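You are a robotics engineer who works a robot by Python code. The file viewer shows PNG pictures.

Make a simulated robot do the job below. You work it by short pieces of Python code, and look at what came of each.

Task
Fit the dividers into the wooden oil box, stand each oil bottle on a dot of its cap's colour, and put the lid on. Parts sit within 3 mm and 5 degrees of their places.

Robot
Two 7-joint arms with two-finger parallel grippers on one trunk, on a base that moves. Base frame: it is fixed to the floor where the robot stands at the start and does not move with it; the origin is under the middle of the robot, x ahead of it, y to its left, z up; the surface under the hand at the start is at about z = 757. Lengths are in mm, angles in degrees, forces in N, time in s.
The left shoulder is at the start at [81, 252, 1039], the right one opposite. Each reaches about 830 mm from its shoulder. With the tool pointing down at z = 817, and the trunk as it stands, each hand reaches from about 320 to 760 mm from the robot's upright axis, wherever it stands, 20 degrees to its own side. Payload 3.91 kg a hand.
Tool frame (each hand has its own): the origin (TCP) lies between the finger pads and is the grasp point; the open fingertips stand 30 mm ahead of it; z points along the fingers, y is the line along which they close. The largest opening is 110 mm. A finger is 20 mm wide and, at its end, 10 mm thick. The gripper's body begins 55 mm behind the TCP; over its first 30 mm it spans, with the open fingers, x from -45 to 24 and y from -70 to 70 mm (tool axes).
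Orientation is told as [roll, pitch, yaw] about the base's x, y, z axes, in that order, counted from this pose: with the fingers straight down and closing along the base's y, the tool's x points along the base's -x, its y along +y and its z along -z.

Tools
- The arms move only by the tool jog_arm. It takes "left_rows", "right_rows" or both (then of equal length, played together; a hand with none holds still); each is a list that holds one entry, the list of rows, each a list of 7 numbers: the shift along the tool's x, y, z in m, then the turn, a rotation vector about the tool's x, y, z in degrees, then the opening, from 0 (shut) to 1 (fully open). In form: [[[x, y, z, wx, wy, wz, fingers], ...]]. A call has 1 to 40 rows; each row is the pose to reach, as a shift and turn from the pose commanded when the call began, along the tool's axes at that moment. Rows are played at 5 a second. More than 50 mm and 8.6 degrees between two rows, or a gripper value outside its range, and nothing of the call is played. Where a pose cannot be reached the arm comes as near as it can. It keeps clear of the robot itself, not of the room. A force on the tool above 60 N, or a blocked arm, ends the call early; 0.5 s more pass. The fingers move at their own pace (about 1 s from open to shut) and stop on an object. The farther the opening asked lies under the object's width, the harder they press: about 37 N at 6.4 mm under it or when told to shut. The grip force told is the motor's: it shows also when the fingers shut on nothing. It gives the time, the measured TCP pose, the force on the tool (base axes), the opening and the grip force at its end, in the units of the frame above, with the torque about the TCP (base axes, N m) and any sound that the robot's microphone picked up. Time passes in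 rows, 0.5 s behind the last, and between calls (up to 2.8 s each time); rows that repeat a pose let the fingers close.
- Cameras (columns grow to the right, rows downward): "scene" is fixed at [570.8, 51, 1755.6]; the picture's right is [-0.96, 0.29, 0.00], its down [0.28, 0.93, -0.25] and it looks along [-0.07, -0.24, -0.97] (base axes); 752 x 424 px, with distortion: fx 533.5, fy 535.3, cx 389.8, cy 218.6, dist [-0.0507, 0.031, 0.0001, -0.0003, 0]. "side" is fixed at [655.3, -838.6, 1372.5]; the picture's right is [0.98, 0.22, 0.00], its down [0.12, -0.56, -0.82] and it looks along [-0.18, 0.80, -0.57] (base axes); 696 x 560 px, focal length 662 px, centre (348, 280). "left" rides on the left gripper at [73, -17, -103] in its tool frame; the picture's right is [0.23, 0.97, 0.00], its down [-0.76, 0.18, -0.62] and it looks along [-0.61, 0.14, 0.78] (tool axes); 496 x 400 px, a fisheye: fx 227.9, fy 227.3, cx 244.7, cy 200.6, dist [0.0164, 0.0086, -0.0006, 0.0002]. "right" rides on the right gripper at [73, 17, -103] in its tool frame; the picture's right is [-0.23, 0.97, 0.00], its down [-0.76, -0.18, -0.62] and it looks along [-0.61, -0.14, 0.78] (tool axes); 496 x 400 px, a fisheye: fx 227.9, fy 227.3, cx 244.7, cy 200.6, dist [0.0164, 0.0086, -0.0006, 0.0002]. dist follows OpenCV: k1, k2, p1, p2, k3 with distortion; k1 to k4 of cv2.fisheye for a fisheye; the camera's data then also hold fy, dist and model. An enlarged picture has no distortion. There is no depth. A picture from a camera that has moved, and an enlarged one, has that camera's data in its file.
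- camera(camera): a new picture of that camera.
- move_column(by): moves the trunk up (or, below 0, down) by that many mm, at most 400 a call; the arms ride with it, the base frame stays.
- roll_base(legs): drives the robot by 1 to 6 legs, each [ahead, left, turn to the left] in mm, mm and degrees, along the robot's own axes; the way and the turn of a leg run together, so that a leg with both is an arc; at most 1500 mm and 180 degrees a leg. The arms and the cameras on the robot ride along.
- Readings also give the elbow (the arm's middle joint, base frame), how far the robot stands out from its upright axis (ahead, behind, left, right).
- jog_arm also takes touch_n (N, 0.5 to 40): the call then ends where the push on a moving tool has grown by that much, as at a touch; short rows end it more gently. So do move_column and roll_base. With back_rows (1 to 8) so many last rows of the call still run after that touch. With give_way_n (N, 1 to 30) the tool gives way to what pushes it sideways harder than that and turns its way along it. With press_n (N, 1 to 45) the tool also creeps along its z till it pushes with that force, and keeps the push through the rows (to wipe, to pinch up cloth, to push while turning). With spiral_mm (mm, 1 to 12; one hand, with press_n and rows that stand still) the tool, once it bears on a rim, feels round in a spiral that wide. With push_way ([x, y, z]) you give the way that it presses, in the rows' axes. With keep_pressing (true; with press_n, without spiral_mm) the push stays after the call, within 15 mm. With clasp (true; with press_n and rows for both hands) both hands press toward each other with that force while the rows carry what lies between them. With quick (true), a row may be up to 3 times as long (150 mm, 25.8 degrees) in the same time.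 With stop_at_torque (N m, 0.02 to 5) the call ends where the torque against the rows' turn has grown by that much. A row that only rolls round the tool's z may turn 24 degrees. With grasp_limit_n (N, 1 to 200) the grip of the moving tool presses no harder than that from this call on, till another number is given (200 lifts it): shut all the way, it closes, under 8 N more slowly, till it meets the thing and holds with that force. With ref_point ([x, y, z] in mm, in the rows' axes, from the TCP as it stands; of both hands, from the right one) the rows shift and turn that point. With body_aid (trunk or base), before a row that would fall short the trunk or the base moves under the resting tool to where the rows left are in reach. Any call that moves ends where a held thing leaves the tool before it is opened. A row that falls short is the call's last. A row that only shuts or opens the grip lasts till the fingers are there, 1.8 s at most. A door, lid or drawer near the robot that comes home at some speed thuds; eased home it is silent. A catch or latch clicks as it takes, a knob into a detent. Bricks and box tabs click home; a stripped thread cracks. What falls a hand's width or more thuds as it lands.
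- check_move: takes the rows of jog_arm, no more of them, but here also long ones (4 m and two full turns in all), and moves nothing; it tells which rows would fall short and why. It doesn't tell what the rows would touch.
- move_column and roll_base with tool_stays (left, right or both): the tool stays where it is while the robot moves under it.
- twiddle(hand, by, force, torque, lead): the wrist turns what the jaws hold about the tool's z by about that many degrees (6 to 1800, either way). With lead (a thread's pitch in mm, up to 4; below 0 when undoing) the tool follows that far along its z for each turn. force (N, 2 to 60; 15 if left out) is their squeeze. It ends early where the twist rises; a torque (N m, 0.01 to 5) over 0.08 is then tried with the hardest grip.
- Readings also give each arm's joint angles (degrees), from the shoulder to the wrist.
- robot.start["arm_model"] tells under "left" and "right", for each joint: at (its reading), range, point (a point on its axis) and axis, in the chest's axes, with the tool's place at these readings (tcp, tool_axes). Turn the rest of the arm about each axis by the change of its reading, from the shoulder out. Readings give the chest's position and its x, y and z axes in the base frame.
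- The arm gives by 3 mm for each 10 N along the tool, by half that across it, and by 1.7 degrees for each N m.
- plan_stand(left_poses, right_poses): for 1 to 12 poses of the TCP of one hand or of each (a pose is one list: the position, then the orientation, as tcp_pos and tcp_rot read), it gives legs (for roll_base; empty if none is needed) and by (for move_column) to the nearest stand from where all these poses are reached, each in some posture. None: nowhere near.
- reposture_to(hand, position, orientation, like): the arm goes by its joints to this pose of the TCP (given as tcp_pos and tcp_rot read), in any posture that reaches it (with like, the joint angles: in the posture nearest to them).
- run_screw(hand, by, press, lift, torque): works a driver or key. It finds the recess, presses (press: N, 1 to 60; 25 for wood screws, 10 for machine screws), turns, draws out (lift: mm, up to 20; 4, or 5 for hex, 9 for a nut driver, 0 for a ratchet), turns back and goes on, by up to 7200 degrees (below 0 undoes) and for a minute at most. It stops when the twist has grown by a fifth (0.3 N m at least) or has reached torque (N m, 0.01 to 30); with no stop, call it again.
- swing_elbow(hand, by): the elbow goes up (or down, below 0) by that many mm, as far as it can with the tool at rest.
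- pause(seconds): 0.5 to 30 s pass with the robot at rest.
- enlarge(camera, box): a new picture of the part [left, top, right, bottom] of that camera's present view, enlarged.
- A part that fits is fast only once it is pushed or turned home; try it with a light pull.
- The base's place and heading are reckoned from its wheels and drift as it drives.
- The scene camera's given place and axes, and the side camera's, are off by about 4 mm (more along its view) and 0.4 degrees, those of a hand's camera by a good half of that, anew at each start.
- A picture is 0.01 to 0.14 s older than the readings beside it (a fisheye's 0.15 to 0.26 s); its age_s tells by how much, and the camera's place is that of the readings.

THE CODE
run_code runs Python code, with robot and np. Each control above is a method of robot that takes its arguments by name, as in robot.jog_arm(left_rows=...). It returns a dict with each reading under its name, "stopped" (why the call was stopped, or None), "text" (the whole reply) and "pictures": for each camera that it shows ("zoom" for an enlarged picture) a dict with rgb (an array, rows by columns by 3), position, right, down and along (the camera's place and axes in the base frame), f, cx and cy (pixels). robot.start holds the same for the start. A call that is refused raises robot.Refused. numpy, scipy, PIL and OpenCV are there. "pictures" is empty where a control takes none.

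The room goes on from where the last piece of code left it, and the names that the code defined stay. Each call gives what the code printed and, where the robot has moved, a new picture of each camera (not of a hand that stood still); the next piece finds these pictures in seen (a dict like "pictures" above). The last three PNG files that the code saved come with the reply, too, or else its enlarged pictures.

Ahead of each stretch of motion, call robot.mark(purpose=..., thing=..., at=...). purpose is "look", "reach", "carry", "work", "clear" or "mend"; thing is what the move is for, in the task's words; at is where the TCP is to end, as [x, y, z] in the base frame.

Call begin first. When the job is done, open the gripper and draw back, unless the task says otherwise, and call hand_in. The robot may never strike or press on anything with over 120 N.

Request:
begin()

```text
The code runs in /workdir/runs/start0.
time_s: 0.0
left_tcp_pos: [432.1, 27.6, 1060.8]
left_tcp_rot: [0.0, 0.0, 0.0]
left_wrist_force: [0.1, 0.3, -0.3]
left_moment: [0.0, -0.01, -0.01]
left_opening: 110.0
left_gripper_force: 0.1
left_joint angles: [144.9, 16.7, -78.0, 97.6, -66.7, 104.3, -94.0]
left_elbow: [381.9, 320.3, 1162.7]
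right_tcp_pos: [360.8, -364.6, 1092.2]
right_tcp_rot: [0.0, 0.0, 0.0]
right_wrist_force: [-0.8, 0.4, 0.5]
right_moment: [0.01, 0.01, 0.0]
right_opening: 110.3
right_gripper_force: 0.0
right_joint angles: [34.5, 121.8, 26.6, 116.6, 130.7, -96.7, 36.5]
right_elbow: [108.8, -527.4, 1225.6]
trunk travel left (down, up): [-300.0, 214.0]
robot x, y, heading: [-1.2, 0.8, -0.1]
stands out: [481.0, 316.0, 383.0, 609.0]
chest position: [63.8, 0.2, 1050.5]
chest axes: [[0.8328, 0.0, -0.5536], [0.0, 1.0, 0.0], [0.5536, 0.0, 0.8328]]
at 0 s; pictures: scene, right, left, side
```

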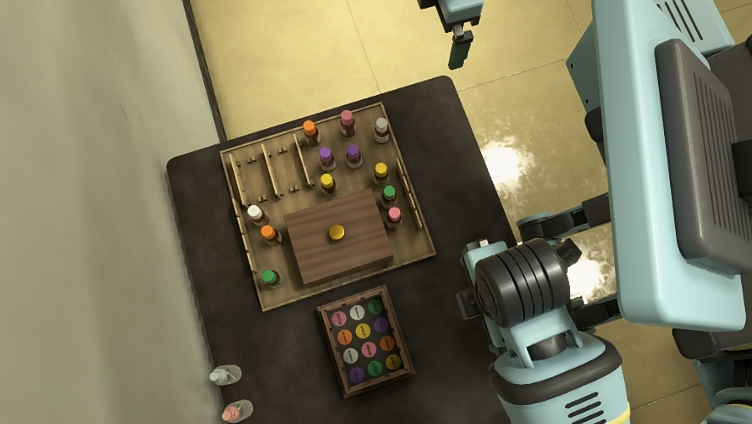

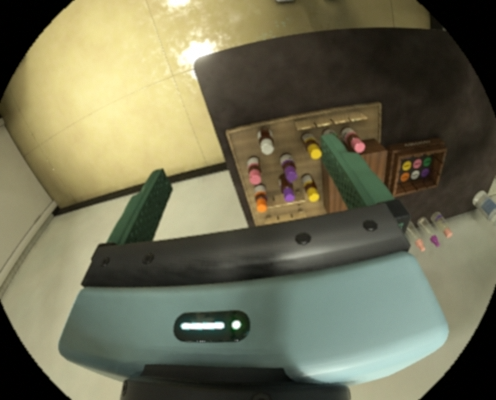

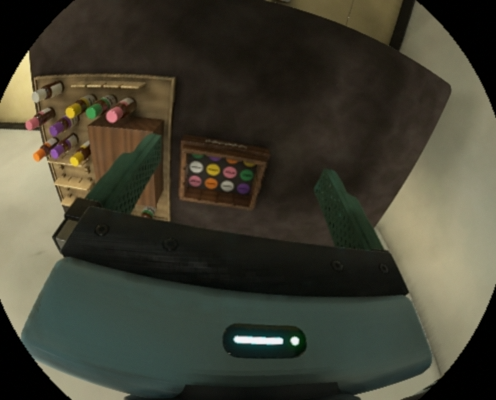

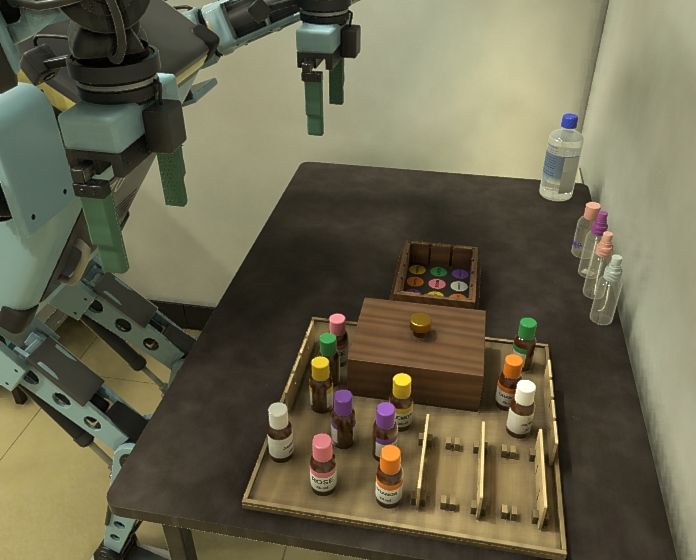

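```python
import numpy as np, cv2
from PIL import Image
print(robot.start.keys())
for k,v in robot.start['pictures'].items():
    print(k,{a:b for a,b in v.items() if a!='rgb'})
print(robot.start['arm_model'])
def save(p,name):
    Image.fromarray(p['rgb']).save(name)
r=robot.enlarge(camera='scene',box=[305,275,425,405]); zs_box=r['pictures']['zoom']; print({a:b for a,b in zs_box.items() if a!='rgb'}, zs_box['rgb'].shape)
r=robot.enlarge(camera='scene',box=[210,90,450,320]); zs_tray=r['pictures']['zoom']
r=robot.enlarge(camera='side',box=[380,230,500,330]); zd_box=r['pictures']['zoom']
```

```text
dict_keys(['stopped', 'text', 'time_s', 'left_tcp_pos', 'left_tcp_rot', 'left_wrist_force', 'left_moment', 'left_opening', 'left_gripper_force', 'left_joint angles', 'left_elbow', 'right_tcp_pos', 'right_tcp_rot', 'right_wrist_force', 'right_moment', 'right_opening', 'right_gripper_force', 'right_joint angles', 'right_elbow', 'trunk travel left (down, up)', 'robot x, y, heading', 'stands out', 'chest position', 'chest axes', 'pictures', 'arm_model'])
scene {'position': array([ 570.8,   51. , 1755.6]), 'right': array([-0.9574,  0.2888,  0.    ]), 'down': array([ 0.2799,  0.9278, -0.2467]), 'along': array([-0.0713, -0.2362, -0.9691]), 'f': 533.5, 'cx': 389.8, 'cy': 218.6, 'fy': 535.3, 'dist': array([-0.0507,  0.031 ,  0.0001, -0.0003,  0.    ]), 'model': 'radial', 'age_s': 0.023}
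right {'position': array([ 288. , -348. , 1193.4]), 'right': array([2.274e-01, 9.738e-01, 6.000e-04]), 'down': array([ 0.761 , -0.1781,  0.6238]), 'along': array([ 0.6076, -0.1414, -0.7816]), 'f': 227.9, 'cx': 244.7, 'cy': 200.6, 'fy': 227.3, 'dist': array([ 0.0164,  0.0086, -0.0006,  0.0002]), 'model': 'fisheye', 'age_s': 0.181}
left {'position': array([ 357.6,   12. , 1163.9]), 'right': array([-0.2282,  0.9736,  0.0018]), 'down': array([0.7611, 0.1772, 0.624 ]), 'along': array([ 0.6072,  0.1438, -0.7814]), 'f': 227.9, 'cx': 244.7, 'cy': 200.6, 'fy': 227.3, 'dist': array([ 0.0164,  0.0086, -0.0006,  0.0002]), 'model': 'fisheye', 'age_s': 0.259}
side {'position': array([ 655.3, -838.6, 1372.5]), 'right': array([0.9765, 0.2155, 0.    ]), 'down': array([ 0.1233, -0.5587, -0.8202]), 'along': array([-0.1767,  0.8009, -0.5721]), 'f': 662.2, 'cx': 348.0, 'cy': 280.0, 'age_s': 0.035}
{'left': {'at': [144.87, 16.74, -77.99, 97.59, -66.71, 104.32, -93.96], 'range': [[-66.0, 170.0], [-23.0, 147.0], [-147.0, 147.0], [2.0, 144.0], [-164.0, 164.0], [-115.0, 115.0], [-172.0, 172.0]], 'point': [[20.0, 182.0, 0.0], [20.0, 252.0, 0.0], [75.0, 280.8, 78.2], [203.1, 319.7, 271.2], [211.6, 229.6, 319.8], [194.7, 27.7, 370.7], [225.1, 27.7, 324.9]], 'axis': [[0.0, -1.0, 0.0], [-0.8179, 0.0, 0.5754], [-0.551, -0.288, -0.7832], [0.8345, -0.1992, -0.5138], [0.0807, 0.9665, -0.2437], [0.8306, 0.0699, 0.5525], [-0.5538, 0.0003, 0.8326]], 'slides': [False, False, False, False, False, False, False], 'tcp': [299.9, 27.6, 212.5], 'tool_axes': [[-0.8326, -0.0008, -0.5538], [-0.0005, 1.0, -0.0006], [0.5538, -0.0003, -0.8326]]}, 'right': {'at': [34.5, 121.81, 26.63, 116.56, 130.67, -96.72, 36.52], 'range': [[-66.0, 170.0], [-23.0, 147.0], [-147.0, 147.0], [2.0, 144.0], [-164.0, 164.0], [-115.0, 115.0],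 [-172.0, 172.0]], 'point': [[20.0, -182.0, 0.0], [20.0, -252.0, 0.0], [-9.8, -336.8, 43.4], [-63.7, -527.7, 169.2], [-5.8, -489.2, 244.9], [119.4, -365.7, 357.6], [149.9, -365.7, 311.8]], 'axis': [[0.0, -1.0, 0.0], [-0.8241, 0.0, -0.5664], [-0.2986, -0.8498, 0.4344], [-0.7997, 0.4712, 0.3721], [0.5994, 0.5913, 0.5395], [0.4953, -0.8035, 0.3303], [0.5543, -0.0005, -0.8323]], 'slides': [False, False, False, False, False, False, False], 'tcp': [224.7, -365.8, 199.4], 'tool_axes': [[-0.8323, -0.0003, -0.5543], [0.0, 1.0, -0.0006], [0.5543, -0.0005, -0.8323]]}}
{'position': array([ 570.8,   51. , 1755.6]), 'right': array([-0.9574,  0.2888,  0.    ]), 'down': array([ 0.2799,  0.9278, -0.2467]), 'along': array([-0.0713, -0.2362, -0.9691]), 'f': 1716.0, 'cx': 456.3, 'cy': -181.0, 'age_s': 0.023} (421, 752, 3)
at 0 s; pictures: 002_zoom.png, 003_zoom.png, 004_zoom.png
```

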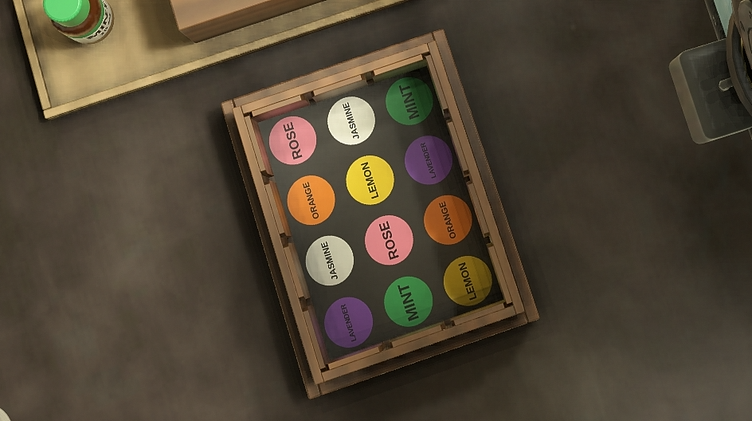

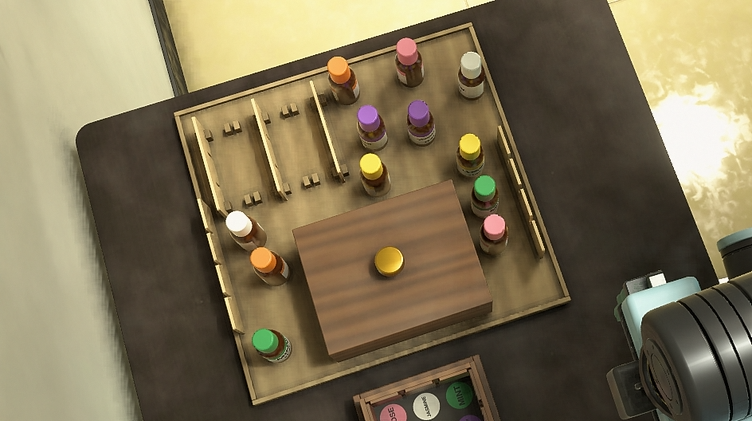

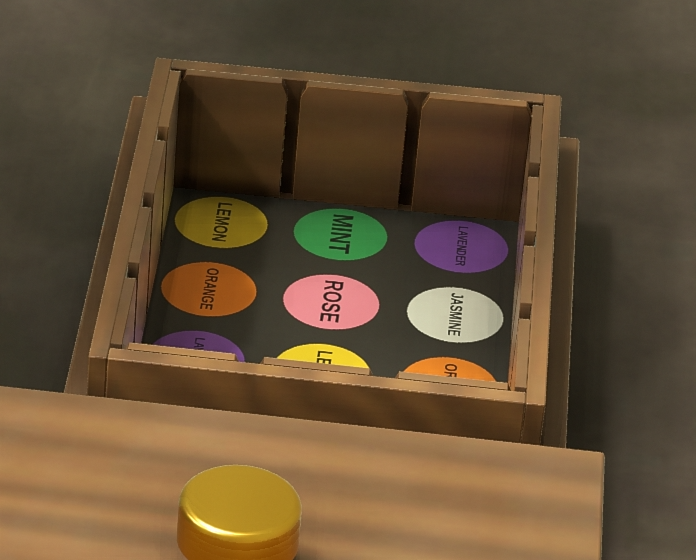

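```python
r=robot.enlarge(camera='side',box=[400,390,580,550]); zd_div=r['pictures']['zoom']
r=robot.enlarge(camera='side',box=[240,300,420,480]); zd_left=r['pictures']['zoom']
r=robot.enlarge(camera='side',box=[470,300,600,470]); zd_right=r['pictures']['zoom']
```

```text
at 0 s; pictures: 005_zoom.png, 006_zoom.png, 007_zoom.png
```

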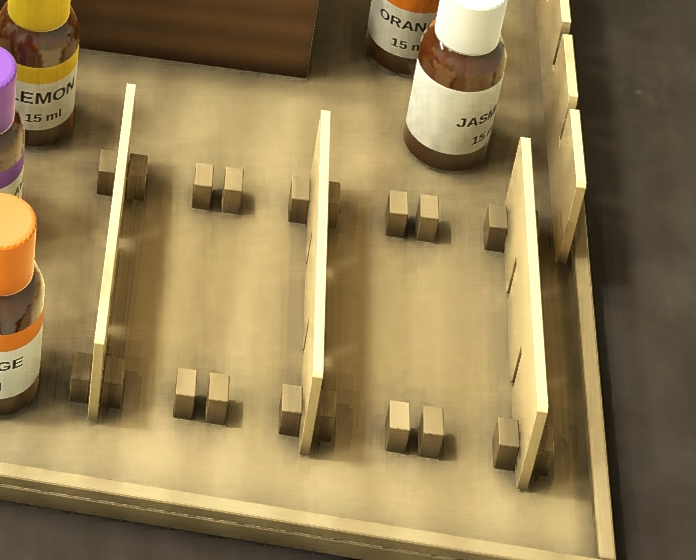

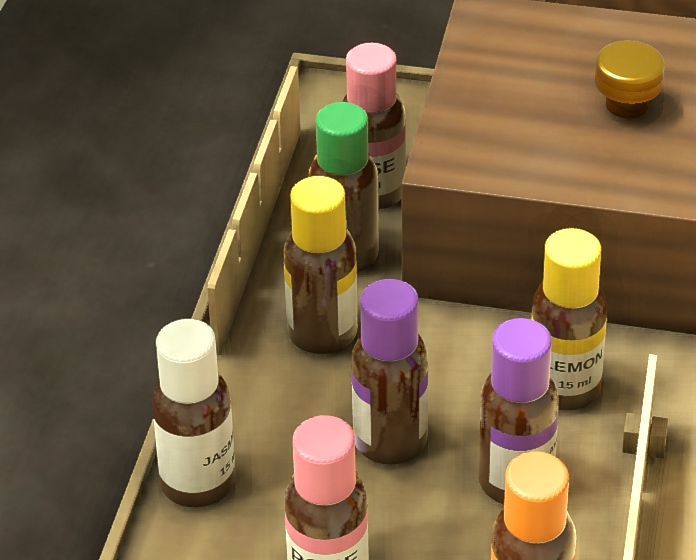

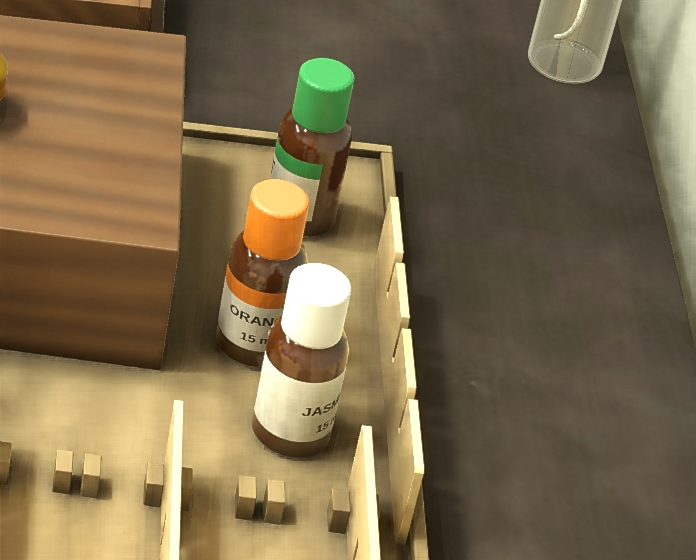

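```python
r=robot.enlarge(camera='scene',box=[215,125,335,210]); zs_div=r['pictures']['zoom']
r=robot.enlarge(camera='scene',box=[205,190,305,290]); zs_l1=r['pictures']['zoom']
r=robot.enlarge(camera='scene',box=[360,145,450,245]); zs_l2=r['pictures']['zoom']
```

```text
at 0 s; pictures: 008_zoom.png, 009_zoom.png, 010_zoom.png
```

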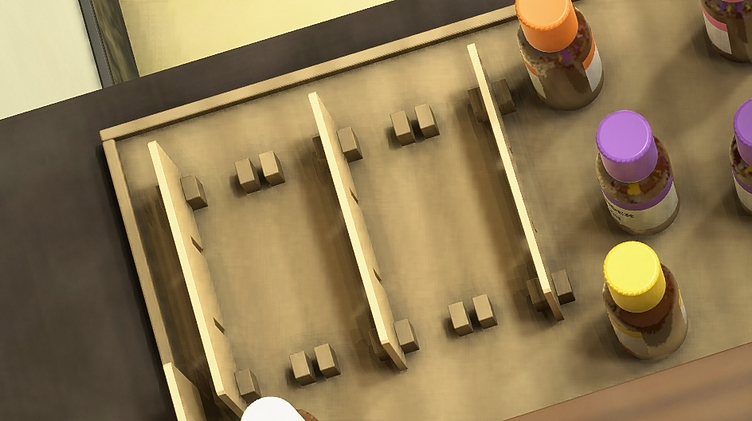

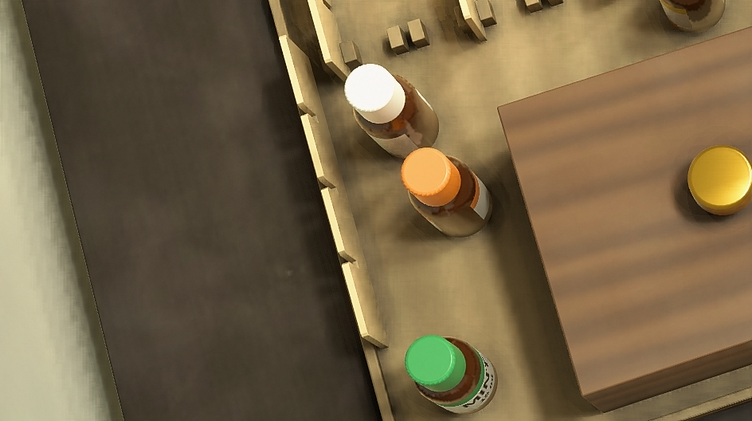

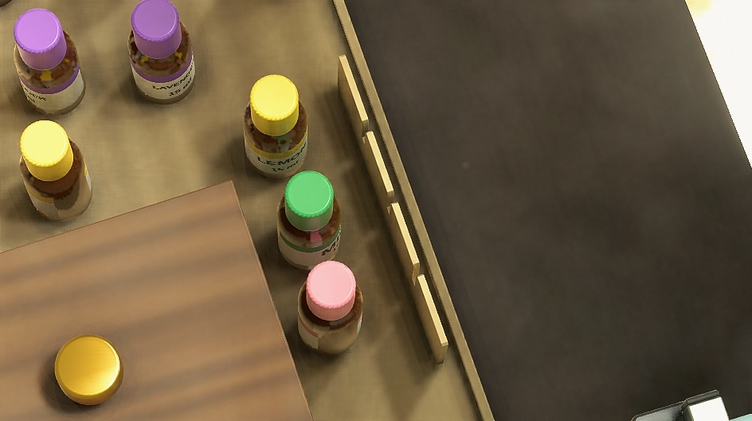

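```python
def ray(p,u,v):
    fx=p['f']; fy=p.get('fy',fx)
    m=p.get('model')
    K=np.array([[fx,0,p['cx']],[0,fy,p['cy']],[0,0,1.]])
    pt=np.array([[[u,v]]],float)
    if m=='fisheye':
        x,y=cv2.fisheye.undistortPoints(pt,K,np.array(p['dist'],float))[0,0]
    elif m=='radial':
        x,y=cv2.undistortPoints(pt,K,np.array(p['dist'],float))[0,0]
    else:
        x,y=(u-p['cx'])/fx,(v-p['cy'])/fy
    d=x*np.array(p['right'])+y*np.array(p['down'])+np.array(p['along'])
    return np.array(p['position'],float),d/np.linalg.norm(d)
def atz(p,u,v,z):
    o,d=ray(p,u,v); return o+d*(z-o[2])/d[2]
def tri(*obs):
    A=np.zeros((3,3));b=np.zeros(3);rs=[]
    for p,u,v in obs:
        o,d=ray(p,u,v);M=np.eye(3)-np.outer(d,d);A+=M;b+=M@o;rs.append((o,M))
    X=np.linalg.solve(A,b)
    return X,[round(float(np.linalg.norm(M@(X-o))),2) for o,M in rs]
def proj(p,X):
    X=np.atleast_2d(np.array(X,float))-np.array(p['position'])
    c=np.stack([X@np.array(p['right']),X@np.array(p['down']),X@np.array(p['along'])],1)
    fx=p['f']; fy=p.get('fy',fx); m=p.get('model')
    K=np.array([[fx,0,p['cx']],[0,fy,p['cy']],[0,0,1.]])
    if m=='fisheye':
        return cv2.fisheye.projectPoints(c[None],np.zeros(3),np.zeros(3),K,np.array(p['dist'],float))[0][0]
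    if m=='radial':
        return cv2.projectPoints(c,np.zeros(3),np.zeros(3),K,np.array(p['dist'],float))[0][:,0]
    return np.stack([fx*c[:,0]/c[:,2]+p['cx'],fy*c[:,1]/c[:,2]+p['cy']],1)
np.set_printoptions(precision=2,suppress=True,linewidth=150)
def Z(cam,box):
    return robot.enlarge(camera=cam,box=box)['pictures']['zoom']
zd_L2=Z('side',[262,310,352,420])
zd_L1=Z('side',[505,350,595,465])
zs_L2=Z('scene',[385,152,440,238])
print(zd_L2['f'],zd_L1['f'],zs_L2['f'])
```

```text
3371.2 3224.6 2615.4
at 0 s; pictures: 011_zoom.png, 012_zoom.png, 013_zoom.png
```

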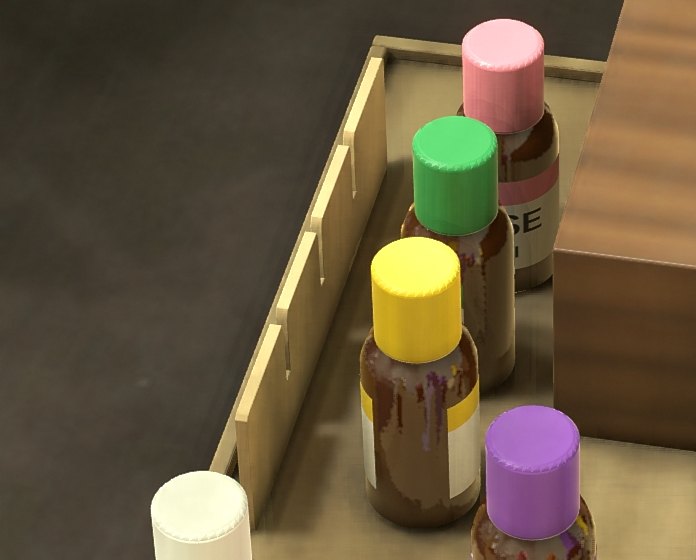

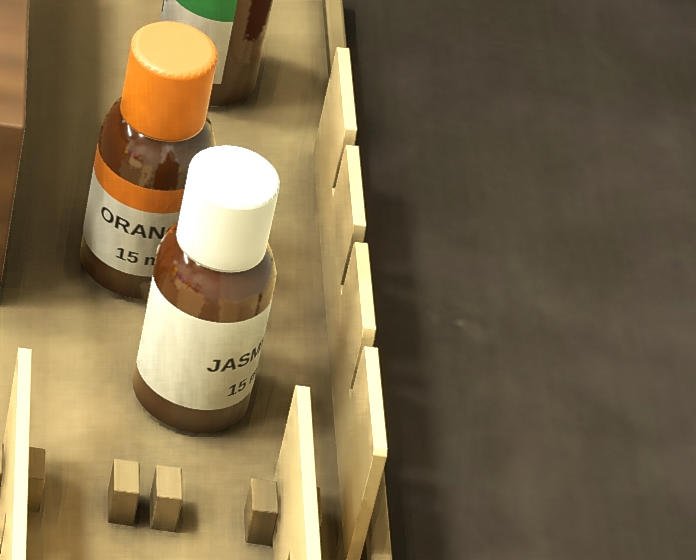

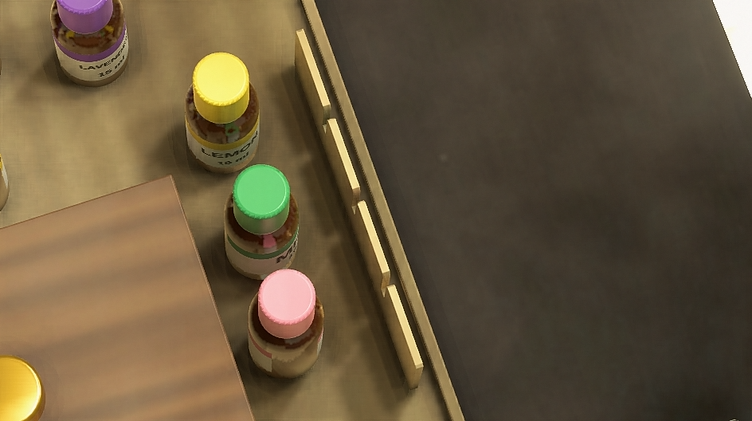

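```python
S0=robot.start['pictures']
def T(name,*o):
    X,e=tri(*o); print(name,X,e); return X
T('L2 top -y',(zd_L2,243,420),(zs_L2,301,30))
T('L2 top +y',(zd_L2,378,58),(zs_L2,418,371))
T('L1 top -y',(zd_L1,379,456),(zs_l1,283,36))
T('L1 top +y',(zd_L1,343,48),(zs_l1,367,335))
T('S1 top -y',(zd_div,99,345),(zs_div,471,45))
T('S1 top +y',(zd_div,131,85),(zs_div,547,292))
T('S2 top -y',(zd_div,317,377),(zs_div,313,94))
T('S2 top +y',(zd_div,325,111),(zs_div,386,343))
T('S3 top -y',(zd_div,542,412),(zs_div,153,143))
T('S3 top +y',(zd_div,526,138),(zs_div,222,394))
T('S2 bot -y',(zd_div,305,454),(zs_div,320,128))
T('dot lemon',(zd_box,221,222),(zs_box,468,280))
T('dot mint',(zd_box,340,234),(zs_box,408,301))
T('dot lav',(zd_box,461,246),(zs_box,348,322))
T('dot orange',(zd_box,209,288),(zs_box,448,219))
T('dot rose',(zd_box,331,301),(zs_box,389,240))
T('dot jas',(zd_box,455,314),(zs_box,329,260))
T('box top c1',(zd_box,157,58),(zs_box,525,312))
T('box top c2',(zd_box,560,96),(zs_box,316,386))
T('box top c3',(zd_box,545,405),(zs_box,233,98))
T('box top c4',(zd_box,90,358),(zs_box,432,33))
T('knob',(zd_box,240,500),(zs_l2,87,367))
T('cap pink',(zd_L2,503,45),(zs_L2,287,294))
T('cap green',(zd_L2,455,143),(zs_L2,261,190))
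T('cap yellow',(zd_L2,415,265),(zs_L2,221,77))
T('cap white',(zd_L1,234,177),(zs_l1,371,88))
T('cap orange',(zd_L1,173,49),(zs_l1,427,172))
for nm,uv in dict(a=(446,76),b=(168,160),c=(530,330)).items(): print(nm,atz(S0['scene'],*uv,757))
for nm,uv in dict(a=(108,505),b=(303,163),c=(590,183)).items(): print(nm,atz(S0['side'],*uv,757))
```

```text
L2 top -y [ 455.46 -289.63  803.14] [2.4, 2.4]
L2 top +y [ 451.9  -147.9   801.92] [1.29, 1.29]
L1 top -y [ 771.75 -302.6   803.75] [1.74, 1.74]
L1 top +y [ 767.11 -161.63  803.46] [2.25, 2.25]
S1 top -y [ 630.63 -394.77  803.48] [1.81, 1.81]
S1 top +y [ 627.68 -288.67  803.29] [1.63, 1.63]
S2 top -y [ 694.17 -392.6   803.86] [1.78, 1.78]
S2 top +y [ 691.15 -286.71  803.44] [1.74, 1.74]
S3 top -y [ 757.89 -390.84  803.88] [1.79, 1.79]
S3 top +y [ 755.1  -285.03  803.84] [1.94, 1.94]
S2 bot -y [ 696.94 -393.71  769.32] [0.54, 0.54]
dot lemon [570.28  65.56 764.75] [2.0, 2.0]
dot mint [605.25  66.67 764.82] [1.76, 1.76]
dot lav [640.23  67.79 764.94] [1.73, 1.73]
dot orange [571.43  30.61 765.22] [2.01, 2.01]
dot rose [606.25  31.99 764.97] [1.86, 1.86]
dot jas [641.28  32.7  765.26] [1.75, 1.75]
box top c1 [545.97  89.57 803.47] [1.93, 1.93]
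box top c2 [662.77  93.46 803.53] [1.83, 1.83]
box top c3 [666.49 -64.3  808.18] [2.93, 2.93]
box top c4 [551.16 -66.99 806.87] [2.04, 2.04]
knob [ 601.57 -172.89  850.23] [1.45, 1.45]
cap pink [ 494.14 -181.07  839.24] [2.03, 2.03]
cap green [ 491.66 -221.53  839.34] [1.89, 1.89]
cap yellow [ 493.31 -267.47  840.01] [1.93, 1.93]
cap white [ 733.92 -256.12  839.21] [2.03, 2.03]
cap orange [ 719.49 -213.58  839.34] [1.81, 1.81]
a [ 297.17 -450.82  757.  ]
b [ 887.89 -436.36  757.  ]
c [310.81  84.52 757.  ]
a [ 301.74 -453.03  757.  ]
b [273.71 436.49 757.  ]
c [876.06 470.82 757.  ]
at 0 s; pictures: none, as the robot has not moved
```

```python
zl_box=Z('left',[170,128,280,216])
zr_tray=Z('right',[225,100,385,230])
zl_tray=Z('left',[20,65,180,225])
for p in (zl_box,zr_tray,zl_tray): print({a:b for a,b in p.items() if a!='rgb'},p['rgb'].shape)
```

```text
{'position': array([ 357.6,   12. , 1163.9]), 'right': array([-0.23,  0.97,  0.  ]), 'down': array([0.76, 0.18, 0.62]), 'along': array([ 0.61,  0.14, -0.78]), 'f': 968.1, 'cx': 339.6, 'cy': 379.4, 'age_s': 0.259} (496, 496, 3)
{'position': array([ 288. , -348. , 1193.4]), 'right': array([0.23, 0.97, 0.  ]), 'down': array([ 0.76, -0.18,  0.62]), 'along': array([ 0.61, -0.14, -0.78]), 'f': 585.0, 'cx': 53.8, 'cy': 363.3, 'age_s': 0.181} (496, 496, 3)
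{'position': array([ 357.6,   12. , 1163.9]), 'right': array([-0.23,  0.97,  0.  ]), 'down': array([0.76, 0.18, 0.62]), 'along': array([ 0.61,  0.14, -0.78]), 'f': 340.9, 'cx': 595.5, 'cy': 401.1, 'age_s': 0.259} (496, 496, 3)
at 0 s; pictures: 014_zoom.png, 015_zoom.png, 016_zoom.png
```

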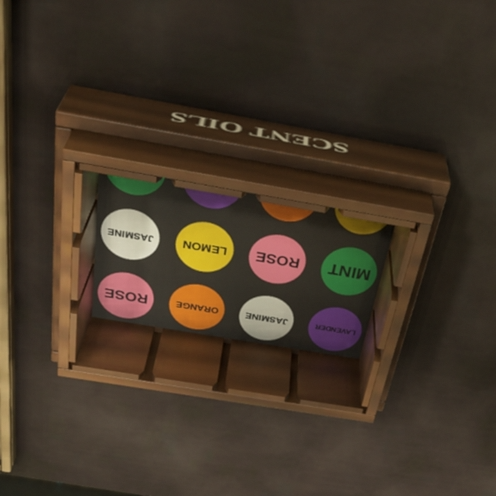

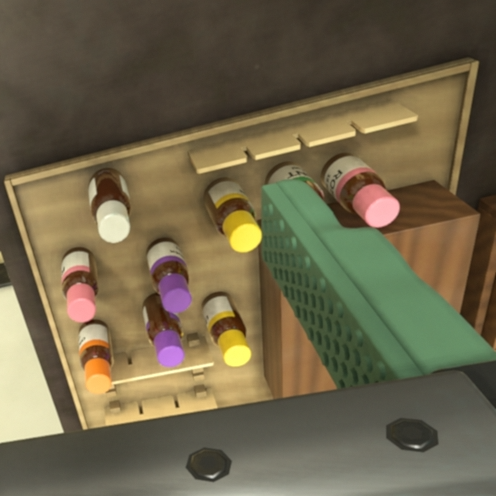

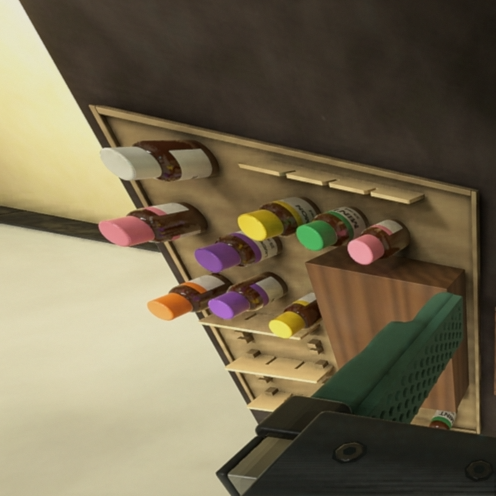

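```python
zd_rg=Z('side',[50,130,230,285])
zd_lg=Z('side',[270,40,385,145])
zs_rg=Z('scene',[400,0,525,75])
def R_rpy(rpy):
    from scipy.spatial.transform import Rotation as Rot
    return Rot.from_euler('xyz',rpy,degrees=True).as_matrix()@np.diag([-1.,1,-1])
for h,pp in (('right',[zd_rg,zs_rg]),('left',[zd_lg])):
    P=np.array(robot.start[h+'_tcp_pos']);R=R_rpy(robot.start[h+'_tcp_rot'])
    pts=[P+R@np.array([x,y,30]) for y in(-65,-55,55,65) for x in(-10,10)]
    for p in pp: print(h,proj(p,pts).round(1).tolist())
```

```text
right [[282.4, 502.8], [203.9, 492.5], [303.1, 479.6], [225.7, 469.6], [497.9, 262.3], [429.8, 254.8], [513.0, 245.5], [445.7, 238.1]]
right [[165.4, -2.7], [235.1, -21.1], [176.5, 27.8], [246.4, 9.3], [304.1, 375.7], [376.1, 356.0], [316.2, 408.5], [388.4, 388.7]]
left [[313.9, 498.2], [235.9, 491.4], [323.8, 483.0], [246.5, 476.3], [422.1, 331.7], [351.5, 326.2], [430.2, 319.3], [360.1, 313.9]]
at 0 s; pictures: 017_zoom.png, 018_zoom.png, 019_zoom.png
```

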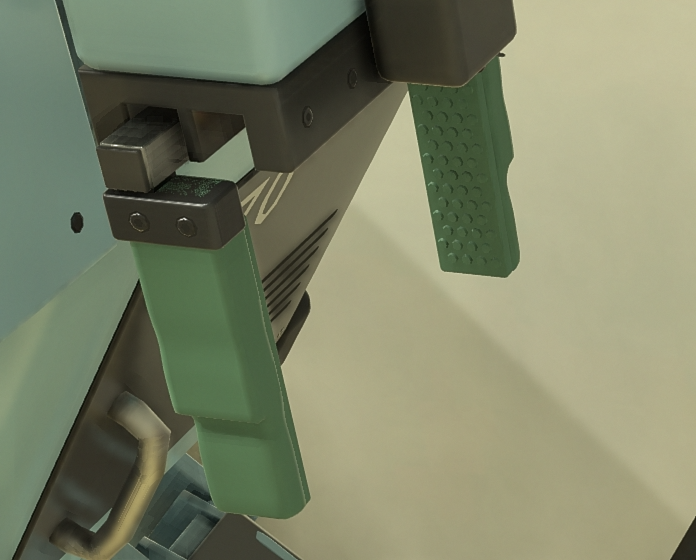

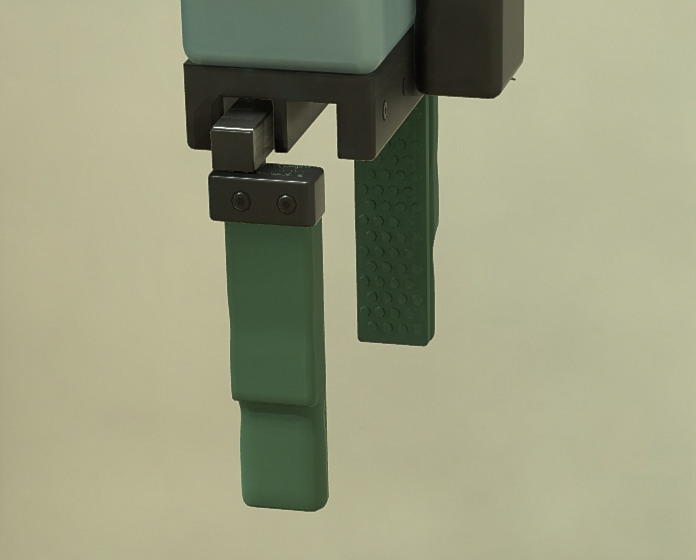

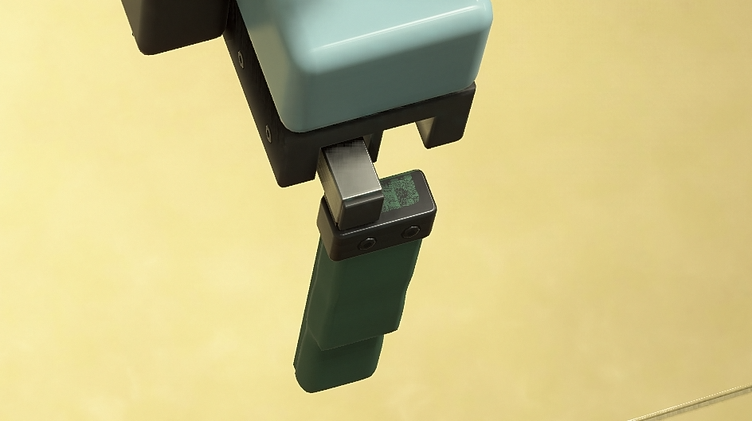

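```python
poses=[[769,-232,820,0,0,90],[756,-338,820,0,0,90],[454,-219,820,0,0,90],[606,50,820,0,0,0],[624,14,820,0,0,90],[735,-125,852,0,0,0],[470,-380,852,0,0,0],[606,14,960,0,0,0]]
for yaw in (90,-90):
    ps=[p[:5]+[yaw if p[5]==90 else 0] for p in poses]
    r=robot.plan_stand(right_poses=ps); print(r['text'])
    r=robot.plan_stand(left_poses=ps); print(r['text'])
a=Z('side',[0,200,330,560]); b=Z('scene',[450,100,752,424])
```

```text
legs: [[225.0, 0.0, 0.0], [0.0, 0.0, 15.0]]
by: 200.0
legs: [[75.0, -75.0, 0.0], [0.0, 0.0, -60.0]]
by: 100.0
legs: [[225.0, 0.0, 0.0], [0.0, 0.0, 15.0]]
by: 200.0
legs: [[75.0, -75.0, 0.0], [0.0, 0.0, -60.0]]
by: 100.0
at 0 s; pictures: scene, side, 024_zoom.png, 025_zoom.png
```

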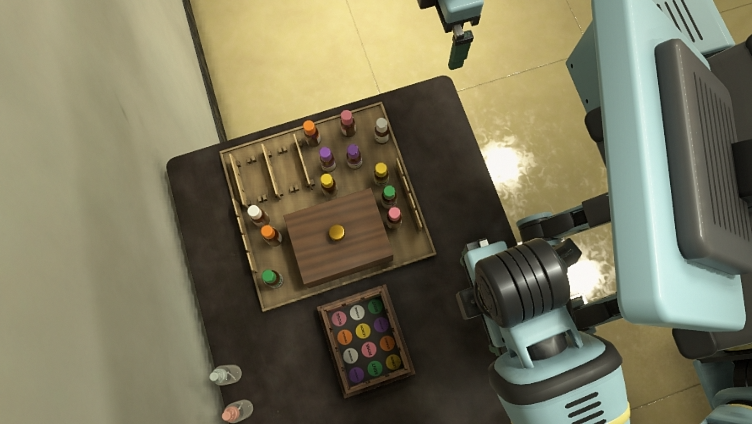

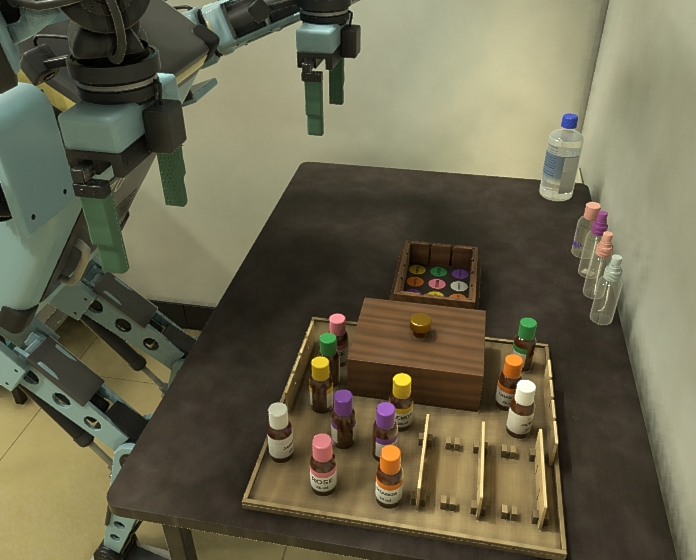

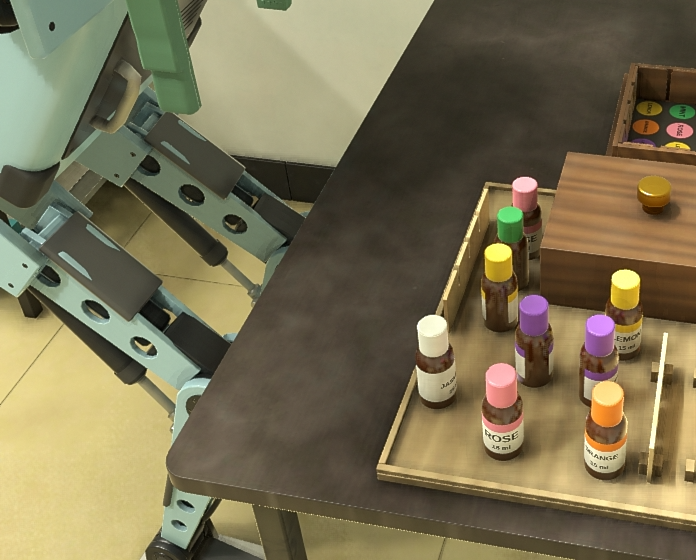

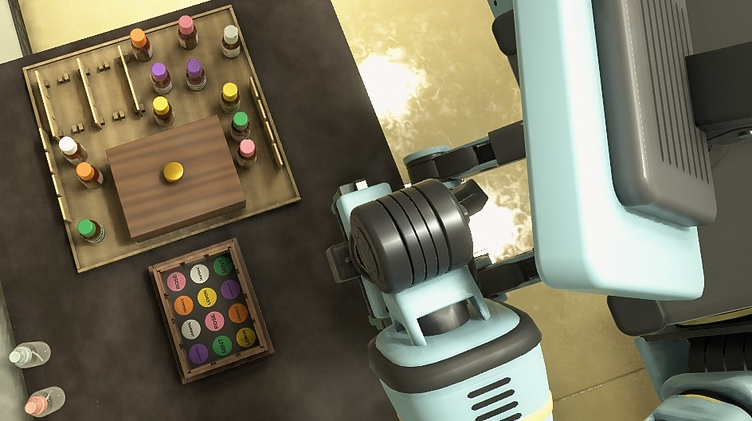

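```python
from scipy.spatial.transform import Rotation as Rot, Slerp
from scipy.optimize import least_squares
AM=robot.start['arm_model']
def fk(h,q,chest_p,chest_ax):
    m=AM[h]; R=np.eye(3); t=np.zeros(3); pts=[]
    for i in range(7):
        a=np.array(m['axis'][i]);a=a/np.linalg.norm(a);p=np.array(m['point'][i])
        pts.append(R@p+t)
        Ri=Rot.from_rotvec(a*np.radians(q[i]-m['at'][i])).as_matrix()
        t=R@(p-Ri@p)+t; R=R@Ri
    C=np.array(chest_ax).T
    P=C@(R@np.array(m['tcp'])+t)+chest_p
    return P,C@R@np.array(m['tool_axes']).T,[C@p+chest_p for p in pts]
st=robot.start
cp=np.array(st['chest position']);ca=st['chest axes']
for h in ('left','right'):
    P,R,pts=fk(h,st[h+'_joint angles'],cp,ca);print(P,R.round(2).tolist(),np.array(pts).round(0).tolist())
def relrow(P0,R0,P,R,op):
    d=R0.T@(np.array(P,float)-P0)/1000
    w=np.degrees(Rot.from_matrix(R0.T@R).as_rotvec())
    return [float(x) for x in (*d,*w,op)]
P0=np.array(st['right_tcp_pos']);R0=R_rpy(st['right_tcp_rot'])
for dx in (0,80,120,160):
  for yaw in (90,-90):
    out=[]
    for p in [[769,-232,820],[756,-338,820],[454,-219,820],[624,14,820],[624,14,920],[470,-380,852],[769,-232,920]]:
        q=[p[0]-dx,p[1],p[2]]
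        r=robot.check_move(right_rows=[[relrow(P0,R0,[q[0],q[1],q[2]+60],R_rpy([0,0,yaw]),1),relrow(P0,R0,q,R_rpy([0,0,yaw]),1)]])
        out.append(r['text'][:230].replace('\n',' | '))
    print(dx,yaw);print('\n'.join('   '+o for o in out))
```

```text
, 2 (row 1: joint 2 at its end (1 is at the shoulder); short by 209.0 mm and 40.0 degrees; another posture of the arm reaches the last pose; with body_aid the robot looks for a place from which th
   every row is in reach
   right hand would fall short: row 1, 2 (row 1: joint 2 at its end (1 is at the shoulder); short by 152.0 mm and 32.0 degrees; no clear posture reaches the last pose from here; it does with the base 100.0 mm ahead and 0.0 to the lef
0 -90
   right hand would fall short: row 1, 2 (row 1: joint 2 at its end (1 is at the shoulder); short by 146.0 mm and 28.0 degrees; no clear posture reaches the last pose from here; it does with the base 100.0 mm ahead and 0.0 to the lef
   right hand would fall short: row 1, 2 (row 1: joint 2 at its end (1 is at the shoulder); short by 96.0 mm and 19.0 degrees; no clear posture reaches the last pose from here; it does with the base 100.0 mm ahead and 0.0 to the left
   every row is in reach
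   right hand would fall short: row 1, 2 (row 1: joint 2 at its end (1 is at the shoulder); short by 212.0 mm and 38.0 degrees; another posture of the arm reaches the last pose; with body_aid the robot looks for a place from which th
   right hand would fall short: row 1, 2 (row 1: joint 2 at its end (1 is at the shoulder); short by 208.0 mm and 39.0 degrees; another posture of the arm reaches the last pose; with body_aid the robot looks for a place from which th
   every row is in reach
   right hand would fall short: row 1, 2 (row 1: joint 2 at its end (1 is at the shoulder); short by 152.0 mm and 32.0 degrees; no clear posture reaches the last pose from here; it does with the base 100.0 mm ahead and 0.0 to the lef
80 90
   right hand would fall short: row 1, 2 (row 1: joint 2 at its end (1 is at the shoulder); short by 63.0 mm and 14.0 degrees; another posture of the arm reaches the last pose; with body_aid the robot looks for a place from which the
   right hand would fall short: row 2 (row 2: joint 2 at its end (1 is at the shoulder); short by 10.0 mm and 0.0 degrees; another posture of the arm reaches the last pose; with body_aid the robot looks for a place from which the row
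   every row is in reach
   right hand would fall short: row 1, 2 (row 1: joint 2 at its end (1 is at the shoulder); short by 170.0 mm and 33.0 degrees; another posture of the arm reaches the last pose; with body_aid the robot looks for a place from which th
   right hand would fall short: row 1, 2 (row 1: joint 2 at its end (1 is at the shoulder); short by 169.0 mm and 35.0 degrees; another posture of the arm reaches the last pose; with body_aid the robot looks for a place from which th
   every row is in reach
   right hand would fall short: row 1, 2 (row 1: joint 2 at its end (1 is at the shoulder); short by 73.0 mm and 17.0 degrees; another posture of the arm reaches the last pose; with body_aid the robot looks for a place from which the
80 -90
   right hand would fall short: row 1, 2 (row 1: joint 2 at its end (1 is at the shoulder); short by 63.0 mm and 14.0 degrees; another posture of the arm reaches the last pose; with body_aid the robot looks for a place from which the
   right hand would fall short: row 2 (row 2: joint 2 at its end (1 is at the shoulder); short by 10.0 mm and 0.0 degrees; another posture of the arm reaches the last pose; with body_aid the robot looks for a place from which the row
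   every row is in reach
   right hand would fall short: row 1, 2 (row 1: joint 2 at its end (1 is at the shoulder); short by 170.0 mm and 33.0 degrees; another posture of the arm reaches the last pose; with body_aid the robot looks for a place from which th
   right hand would fall short: row 1, 2 (row 1: joint 2 at its end (1 is at the shoulder); short by 169.0 mm and 35.0 degrees; another posture of the arm reaches the last pose; with body_aid the robot looks for a place from which th
   every row is in reach
   right hand would fall short: row 1, 2 (row 1: joint 2 at its end (1 is at the shoulder); short by 73.0 mm and 17.0 degrees; another posture of the arm reaches the last pose; with body_aid the robot looks for a place from which the
120 90
   right hand would fall short: row 1, 2 (row 1: joint 2 at its end (1 is at the shoulder); short by 23.0 mm and 5.0 degrees; another posture of the arm reaches the last pose; with body_aid the robot looks for a place from which the 
   every row is in reach
   every row is in reach
   right hand would fall short: row 1, 2 (row 1: joint 2 at its end (1 is at the shoulder); short by 154.0 mm and 31.0 degrees; another posture of the arm reaches the last pose; with body_aid the robot looks for a place from which th
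   right hand would fall short: row 1, 2 (row 1: joint 2 at its end (1 is at the shoulder); short by 150.0 mm and 33.0 degrees; the last pose is in reach with the trunk moved by 50.0 mm; with body_aid the robot looks for a place from
   every row is in reach
   right hand would fall short: row 1, 2 (row 1: joint 2 at its end (1 is at the shoulder); short by 35.0 mm and 9.0 degrees; another posture of the arm reaches the last pose; with body_aid the robot looks for a place from which the 
120 -90
   right hand would fall short: row 1, 2 (row 1: joint 2 at its end (1 is at the shoulder); short by 23.0 mm and 5.0 degrees; another posture of the arm reaches the last pose; with body_aid the robot looks for a place from which the 
   every row is in reach
   right hand would fall short: row 2 (row 2: joint 2, 4, 7 at its end (1 is at the shoulder); short by 9.0 mm and 0.0 degrees; another posture of the arm reaches the last pose; with body_aid the robot looks for a place from which th
   right hand would fall short: row 1, 2 (row 1: joint 2 at its end (1 is at the shoulder); short by 155.0 mm and 31.0 degrees; another posture of the arm reaches the last pose; with body_aid the robot looks for a place from which th
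   right hand would fall short: row 1, 2 (row 1: joint 2 at its end (1 is at the shoulder); short by 150.0 mm and 33.0 degrees; the last pose is in reach with the trunk moved by 100.0 mm; with body_aid the robot looks for a place fro
   every row is in reach
   right hand would fall short: row 1, 2 (row 1: joint 2 at its end (1 is at the shoulder); short by 35.0 mm and 9.0 degrees; another posture of the arm reaches the last pose; with body_aid the robot looks for a place from which the 
160 90
   every row is in reach
   every row is in reach
   right hand would fall short: row 1, 2 (row 1: joint 4 at its end (1 is at the shoulder); short by 85.0 mm and 29.0 degrees; the last pose is in reach with the trunk moved by 100.0 mm; with body_aid the robot looks for a place from
   right hand would fall short: row 1, 2 (row 1: joint 2 at its end (1 is at the shoulder); short by 142.0 mm and 30.0 degrees; the last pose is in reach with the trunk moved by 50.0 mm; with body_aid the robot looks for a place from
   right hand would fall short: row 1, 2 (row 1: joint 2 at its end (1 is at the shoulder); short by 138.0 mm and 31.0 degrees; the last pose is in reach with the trunk moved by 100.0 mm; with body_aid the robot looks for a place fro
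   every row is in reach
   every row is in reach
160 -90
   every row is in reach
   every row is in reach
   right hand would fall short: row 1, 2 (row 1: joint 4 at its end (1 is at the shoulder); short by 85.0 mm and 29.0 degrees; the last pose is in reach with the trunk moved by 100.0 mm; with body_aid the robot looks for a place from
   right hand would fall short: row 1, 2 (row 1: joint 2 at its end (1 is at the shoulder); short by 142.0 mm and 29.0 degrees; the last pose is in reach with the trunk moved by 50.0 mm; with body_aid the robot looks for a place from
   right hand would fall short: row 1, 2 (row 1: joint 2 at its end (1 is at the shoulder); short by 137.0 mm and 30.0 degrees; the last pose is in reach with the trunk moved by 100.0 mm; with body_aid the robot looks for a place fro
   every row is in reach
   every row is in reach
at 0 s; pictures: scene, side
```

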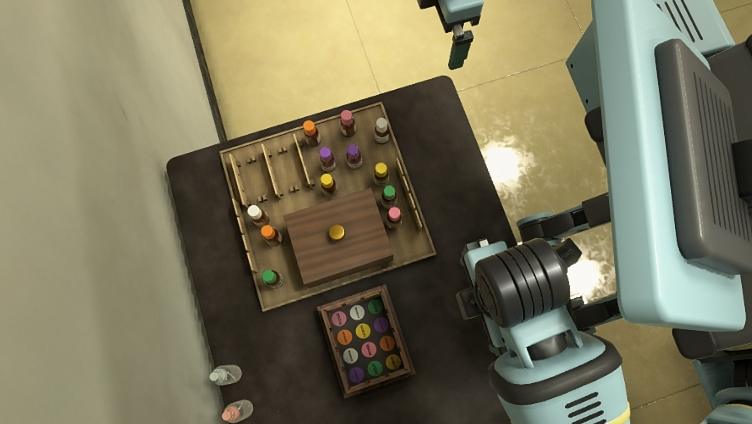

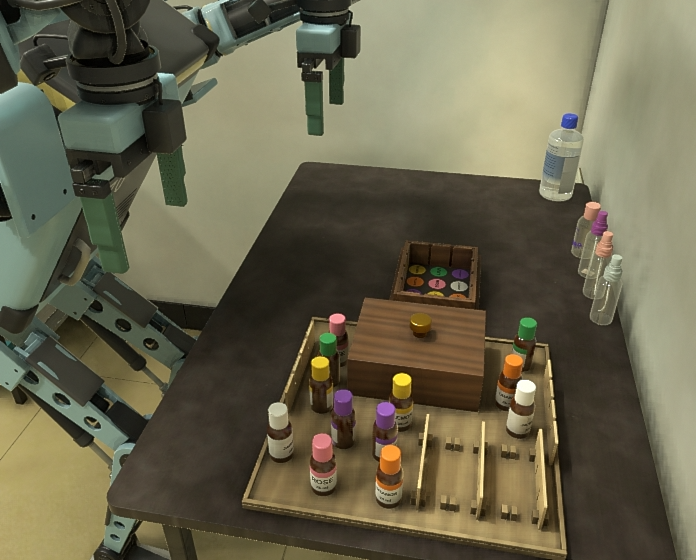

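```python
def ik(h,P,R,q0,chest_p,chest_ax,elbow_z=None,w=0.02):
    m=AM[h];lo,hi=np.array(m['range']).T
    def f(q):
        p,r,pts=fk(h,q,chest_p,chest_ax)
        e=list(p-P)+list(np.degrees(Rot.from_matrix(r.T@R).as_rotvec())*5)
        e+=list((q-q0)*w*0.1)
        if elbow_z is not None: e.append((pts[3][2]-elbow_z)*w)
        return e
    s=least_squares(f,np.clip(q0,lo+1,hi-1),bounds=(lo,hi))
    p,r,pts=fk(h,s.x,chest_p,chest_ax)
    return s.x,np.linalg.norm(p-P),pts
cp2=cp+[95,0,0]
for q0 in ([145,30,-78,97,-66,104,-94],[145,30,-78,97,110,-104,80],[145,30,78,97,66,104,0],[145,30,78,97,-110,-104,0]):
  print(q0)
  for p,yaw in [([454,-219,830],90),([454,-219,830],-90),([769,-232,820],90),([756,-338,900],90),([606,14,900],90),([606,14,900],0),([606,14,900],-90),([470,-380,852],0),([640,68,852],0)]:
    q,e,pts=ik('right',np.array(p,float),R_rpy([0,0,yaw]),np.array(q0,float),cp2,ca,1100)
    print('  ',p,yaw,q.round(0),round(e,1),pts[3].round(0))
```

```text
[145, 30, -78, 97, -66, 104, -94]
   [454, -219, 830] 90 [ 168.   33. -147.  144.  -94.   47. -172.] 23.4 [ 398. -421. 1222.]
   [454, -219, 830] -90 [ 144.   55. -116.  139.  -90.   75.   -8.] 0.0 [ 381. -508. 1100.]
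   [769, -232, 820] 90 [ 152.   22. -147.  102. -104.   37. -172.] 86.5 [ 465. -360. 1166.]
   [756, -338, 900] 90 [ 160.   34. -147.  110. -108.   46. -172.] 112.7 [ 420. -425. 1188.]
   [606, 14, 900] 90 [ 129.   11.  -88.  100.  -90.   92. -172.] 44.5 [ 506. -287. 1071.]
   [606, 14, 900] 0 [ 135.    9.  -96.   86.  -79.   87. -104.] 0.0 [ 503. -277. 1100.]
   [606, 14, 900] -90 [135.   9. -96.  86. -79.  87. -14.] 0.0 [ 503. -277. 1100.]
   [470, -380, 852] 0 [ 170.   82. -139.  131.  -87.   85. -134.] 0.0 [ 236. -579. 1070.]
   [640, 68, 852] 0 [ 136.   -4. -108.   68.  -71.   77. -112.] 0.0 [ 500. -201. 1100.]
[145, 30, -78, 97, 110, -104, 80]
   [454, -219, 830] 90 [ 144.   55. -116.  139.   90.  -75.   -8.] 0.0 [ 381. -508. 1100.]
   [454, -219, 830] -90 [ 144.   55. -116.  139.   90.  -75.  172.] 0.0 [ 381. -508. 1100.]
   [769, -232, 820] 90 [ 138.   19. -131.   55.  123.  -70.  -64.] 0.0 [ 493. -337. 1099.]
   [756, -338, 900] 90 [ 138.   35. -109.   58.  106.  -87.  -69.] 0.0 [ 458. -419. 1100.]
   [606, 14, 900] 90 [135.   9. -96.  86. 101. -87. -14.] 0.0 [ 503. -277. 1100.]
   [606, 14, 900] 0 [135.   9. -96.  86. 101. -87.  76.] 0.0 [ 503. -277. 1100.]
   [606, 14, 900] -90 [135.   9. -96.  86. 101. -87. 166.] 0.0 [ 503. -277. 1100.]
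   [470, -380, 852] 0 [ 170.   82. -139.  131.   93.  -85.   46.] 0.0 [ 236. -579. 1070.]
   [640, 68, 852] 0 [ 136.   -4. -108.   68.  109.  -77.   68.] 0.0 [ 500. -201. 1100.]
[145, 30, 78, 97, 66, 104, 0]
   [454, -219, 830] 90 [170. -23. 147. 138.  79.  49.   2.] 79.3 [ 409. -137. 1249.]
   [454, -219, 830] -90 [170. -23. 147. 142.  87.  49. 172.] 80.1 [ 409. -137. 1249.]
   [769, -232, 820] 90 [138. -22. 132.  55.  57.  70.  68.] 0.0 [ 487. -146. 1100.]
   [756, -338, 900] 90 [136. -18. 105.  58.  74.  87.  53.] 0.0 [ 495. -174. 1100.]
   [606, 14, 900] 90 [130. -23. 147.   2.  43. 106. 113.] 114.2 [ 489. -137. 1048.]
   [606, 14, 900] 0 [140. -23. 147.  29.  49.  97. 172.] 149.4 [ 483. -137. 1103.]
   [606, 14, 900] -90 [165. -23. 147. 120.  91.  69. 172.] 252.9 [ 428. -137. 1226.]
   [470, -380, 852] 0 [101. -23.  67. 126.  99. 115.  83.] 46.4 [ 473. -147.  930.]
   [640, 68, 852] 0 [130. -23. 147.  19.  51.  89. 172.] 135.1 [ 489. -137. 1049.]
[145, 30, 78, 97, -110, -104, 0]
   [454, -219, 830] 90 [170. -23. 147. 142. -93. -49. 172.] 80.2 [ 409. -137. 1249.]
   [454, -219, 830] -90 [ 170.  -23.  147.  138. -101.  -49.    2.] 79.3 [ 409. -137. 1249.]
   [769, -232, 820] 90 [151. -23. 147. 101. -74. -40. 172.] 94.1 [ 465. -137. 1160.]
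   [756, -338, 900] 90 [162. -14. 147. 106. -87. -36. 172.] 89.6 [ 446. -185. 1224.]
   [606, 14, 900] 90 [165. -23. 147. 120. -89. -69. 172.] 253.0 [ 428. -137. 1226.]
   [606, 14, 900] 0 [ 130.  -23.  147.    2. -137. -106.   23.] 114.1 [ 489. -137. 1048.]
   [606, 14, 900] -90 [ 130.  -23.  147.    2. -137. -106.  113.] 114.1 [ 489. -137. 1048.]
   [470, -380, 852] 0 [ 165.  -23.  133.  131. -109.  -50.  -86.] 0.1 [ 425. -142. 1233.]
   [640, 68, 852] 0 [ 124.  -23.  147.    2. -136.  -97.   22.] 103.9 [ 488. -137. 1017.]
at 0 s; pictures: none, as the robot has not moved
```

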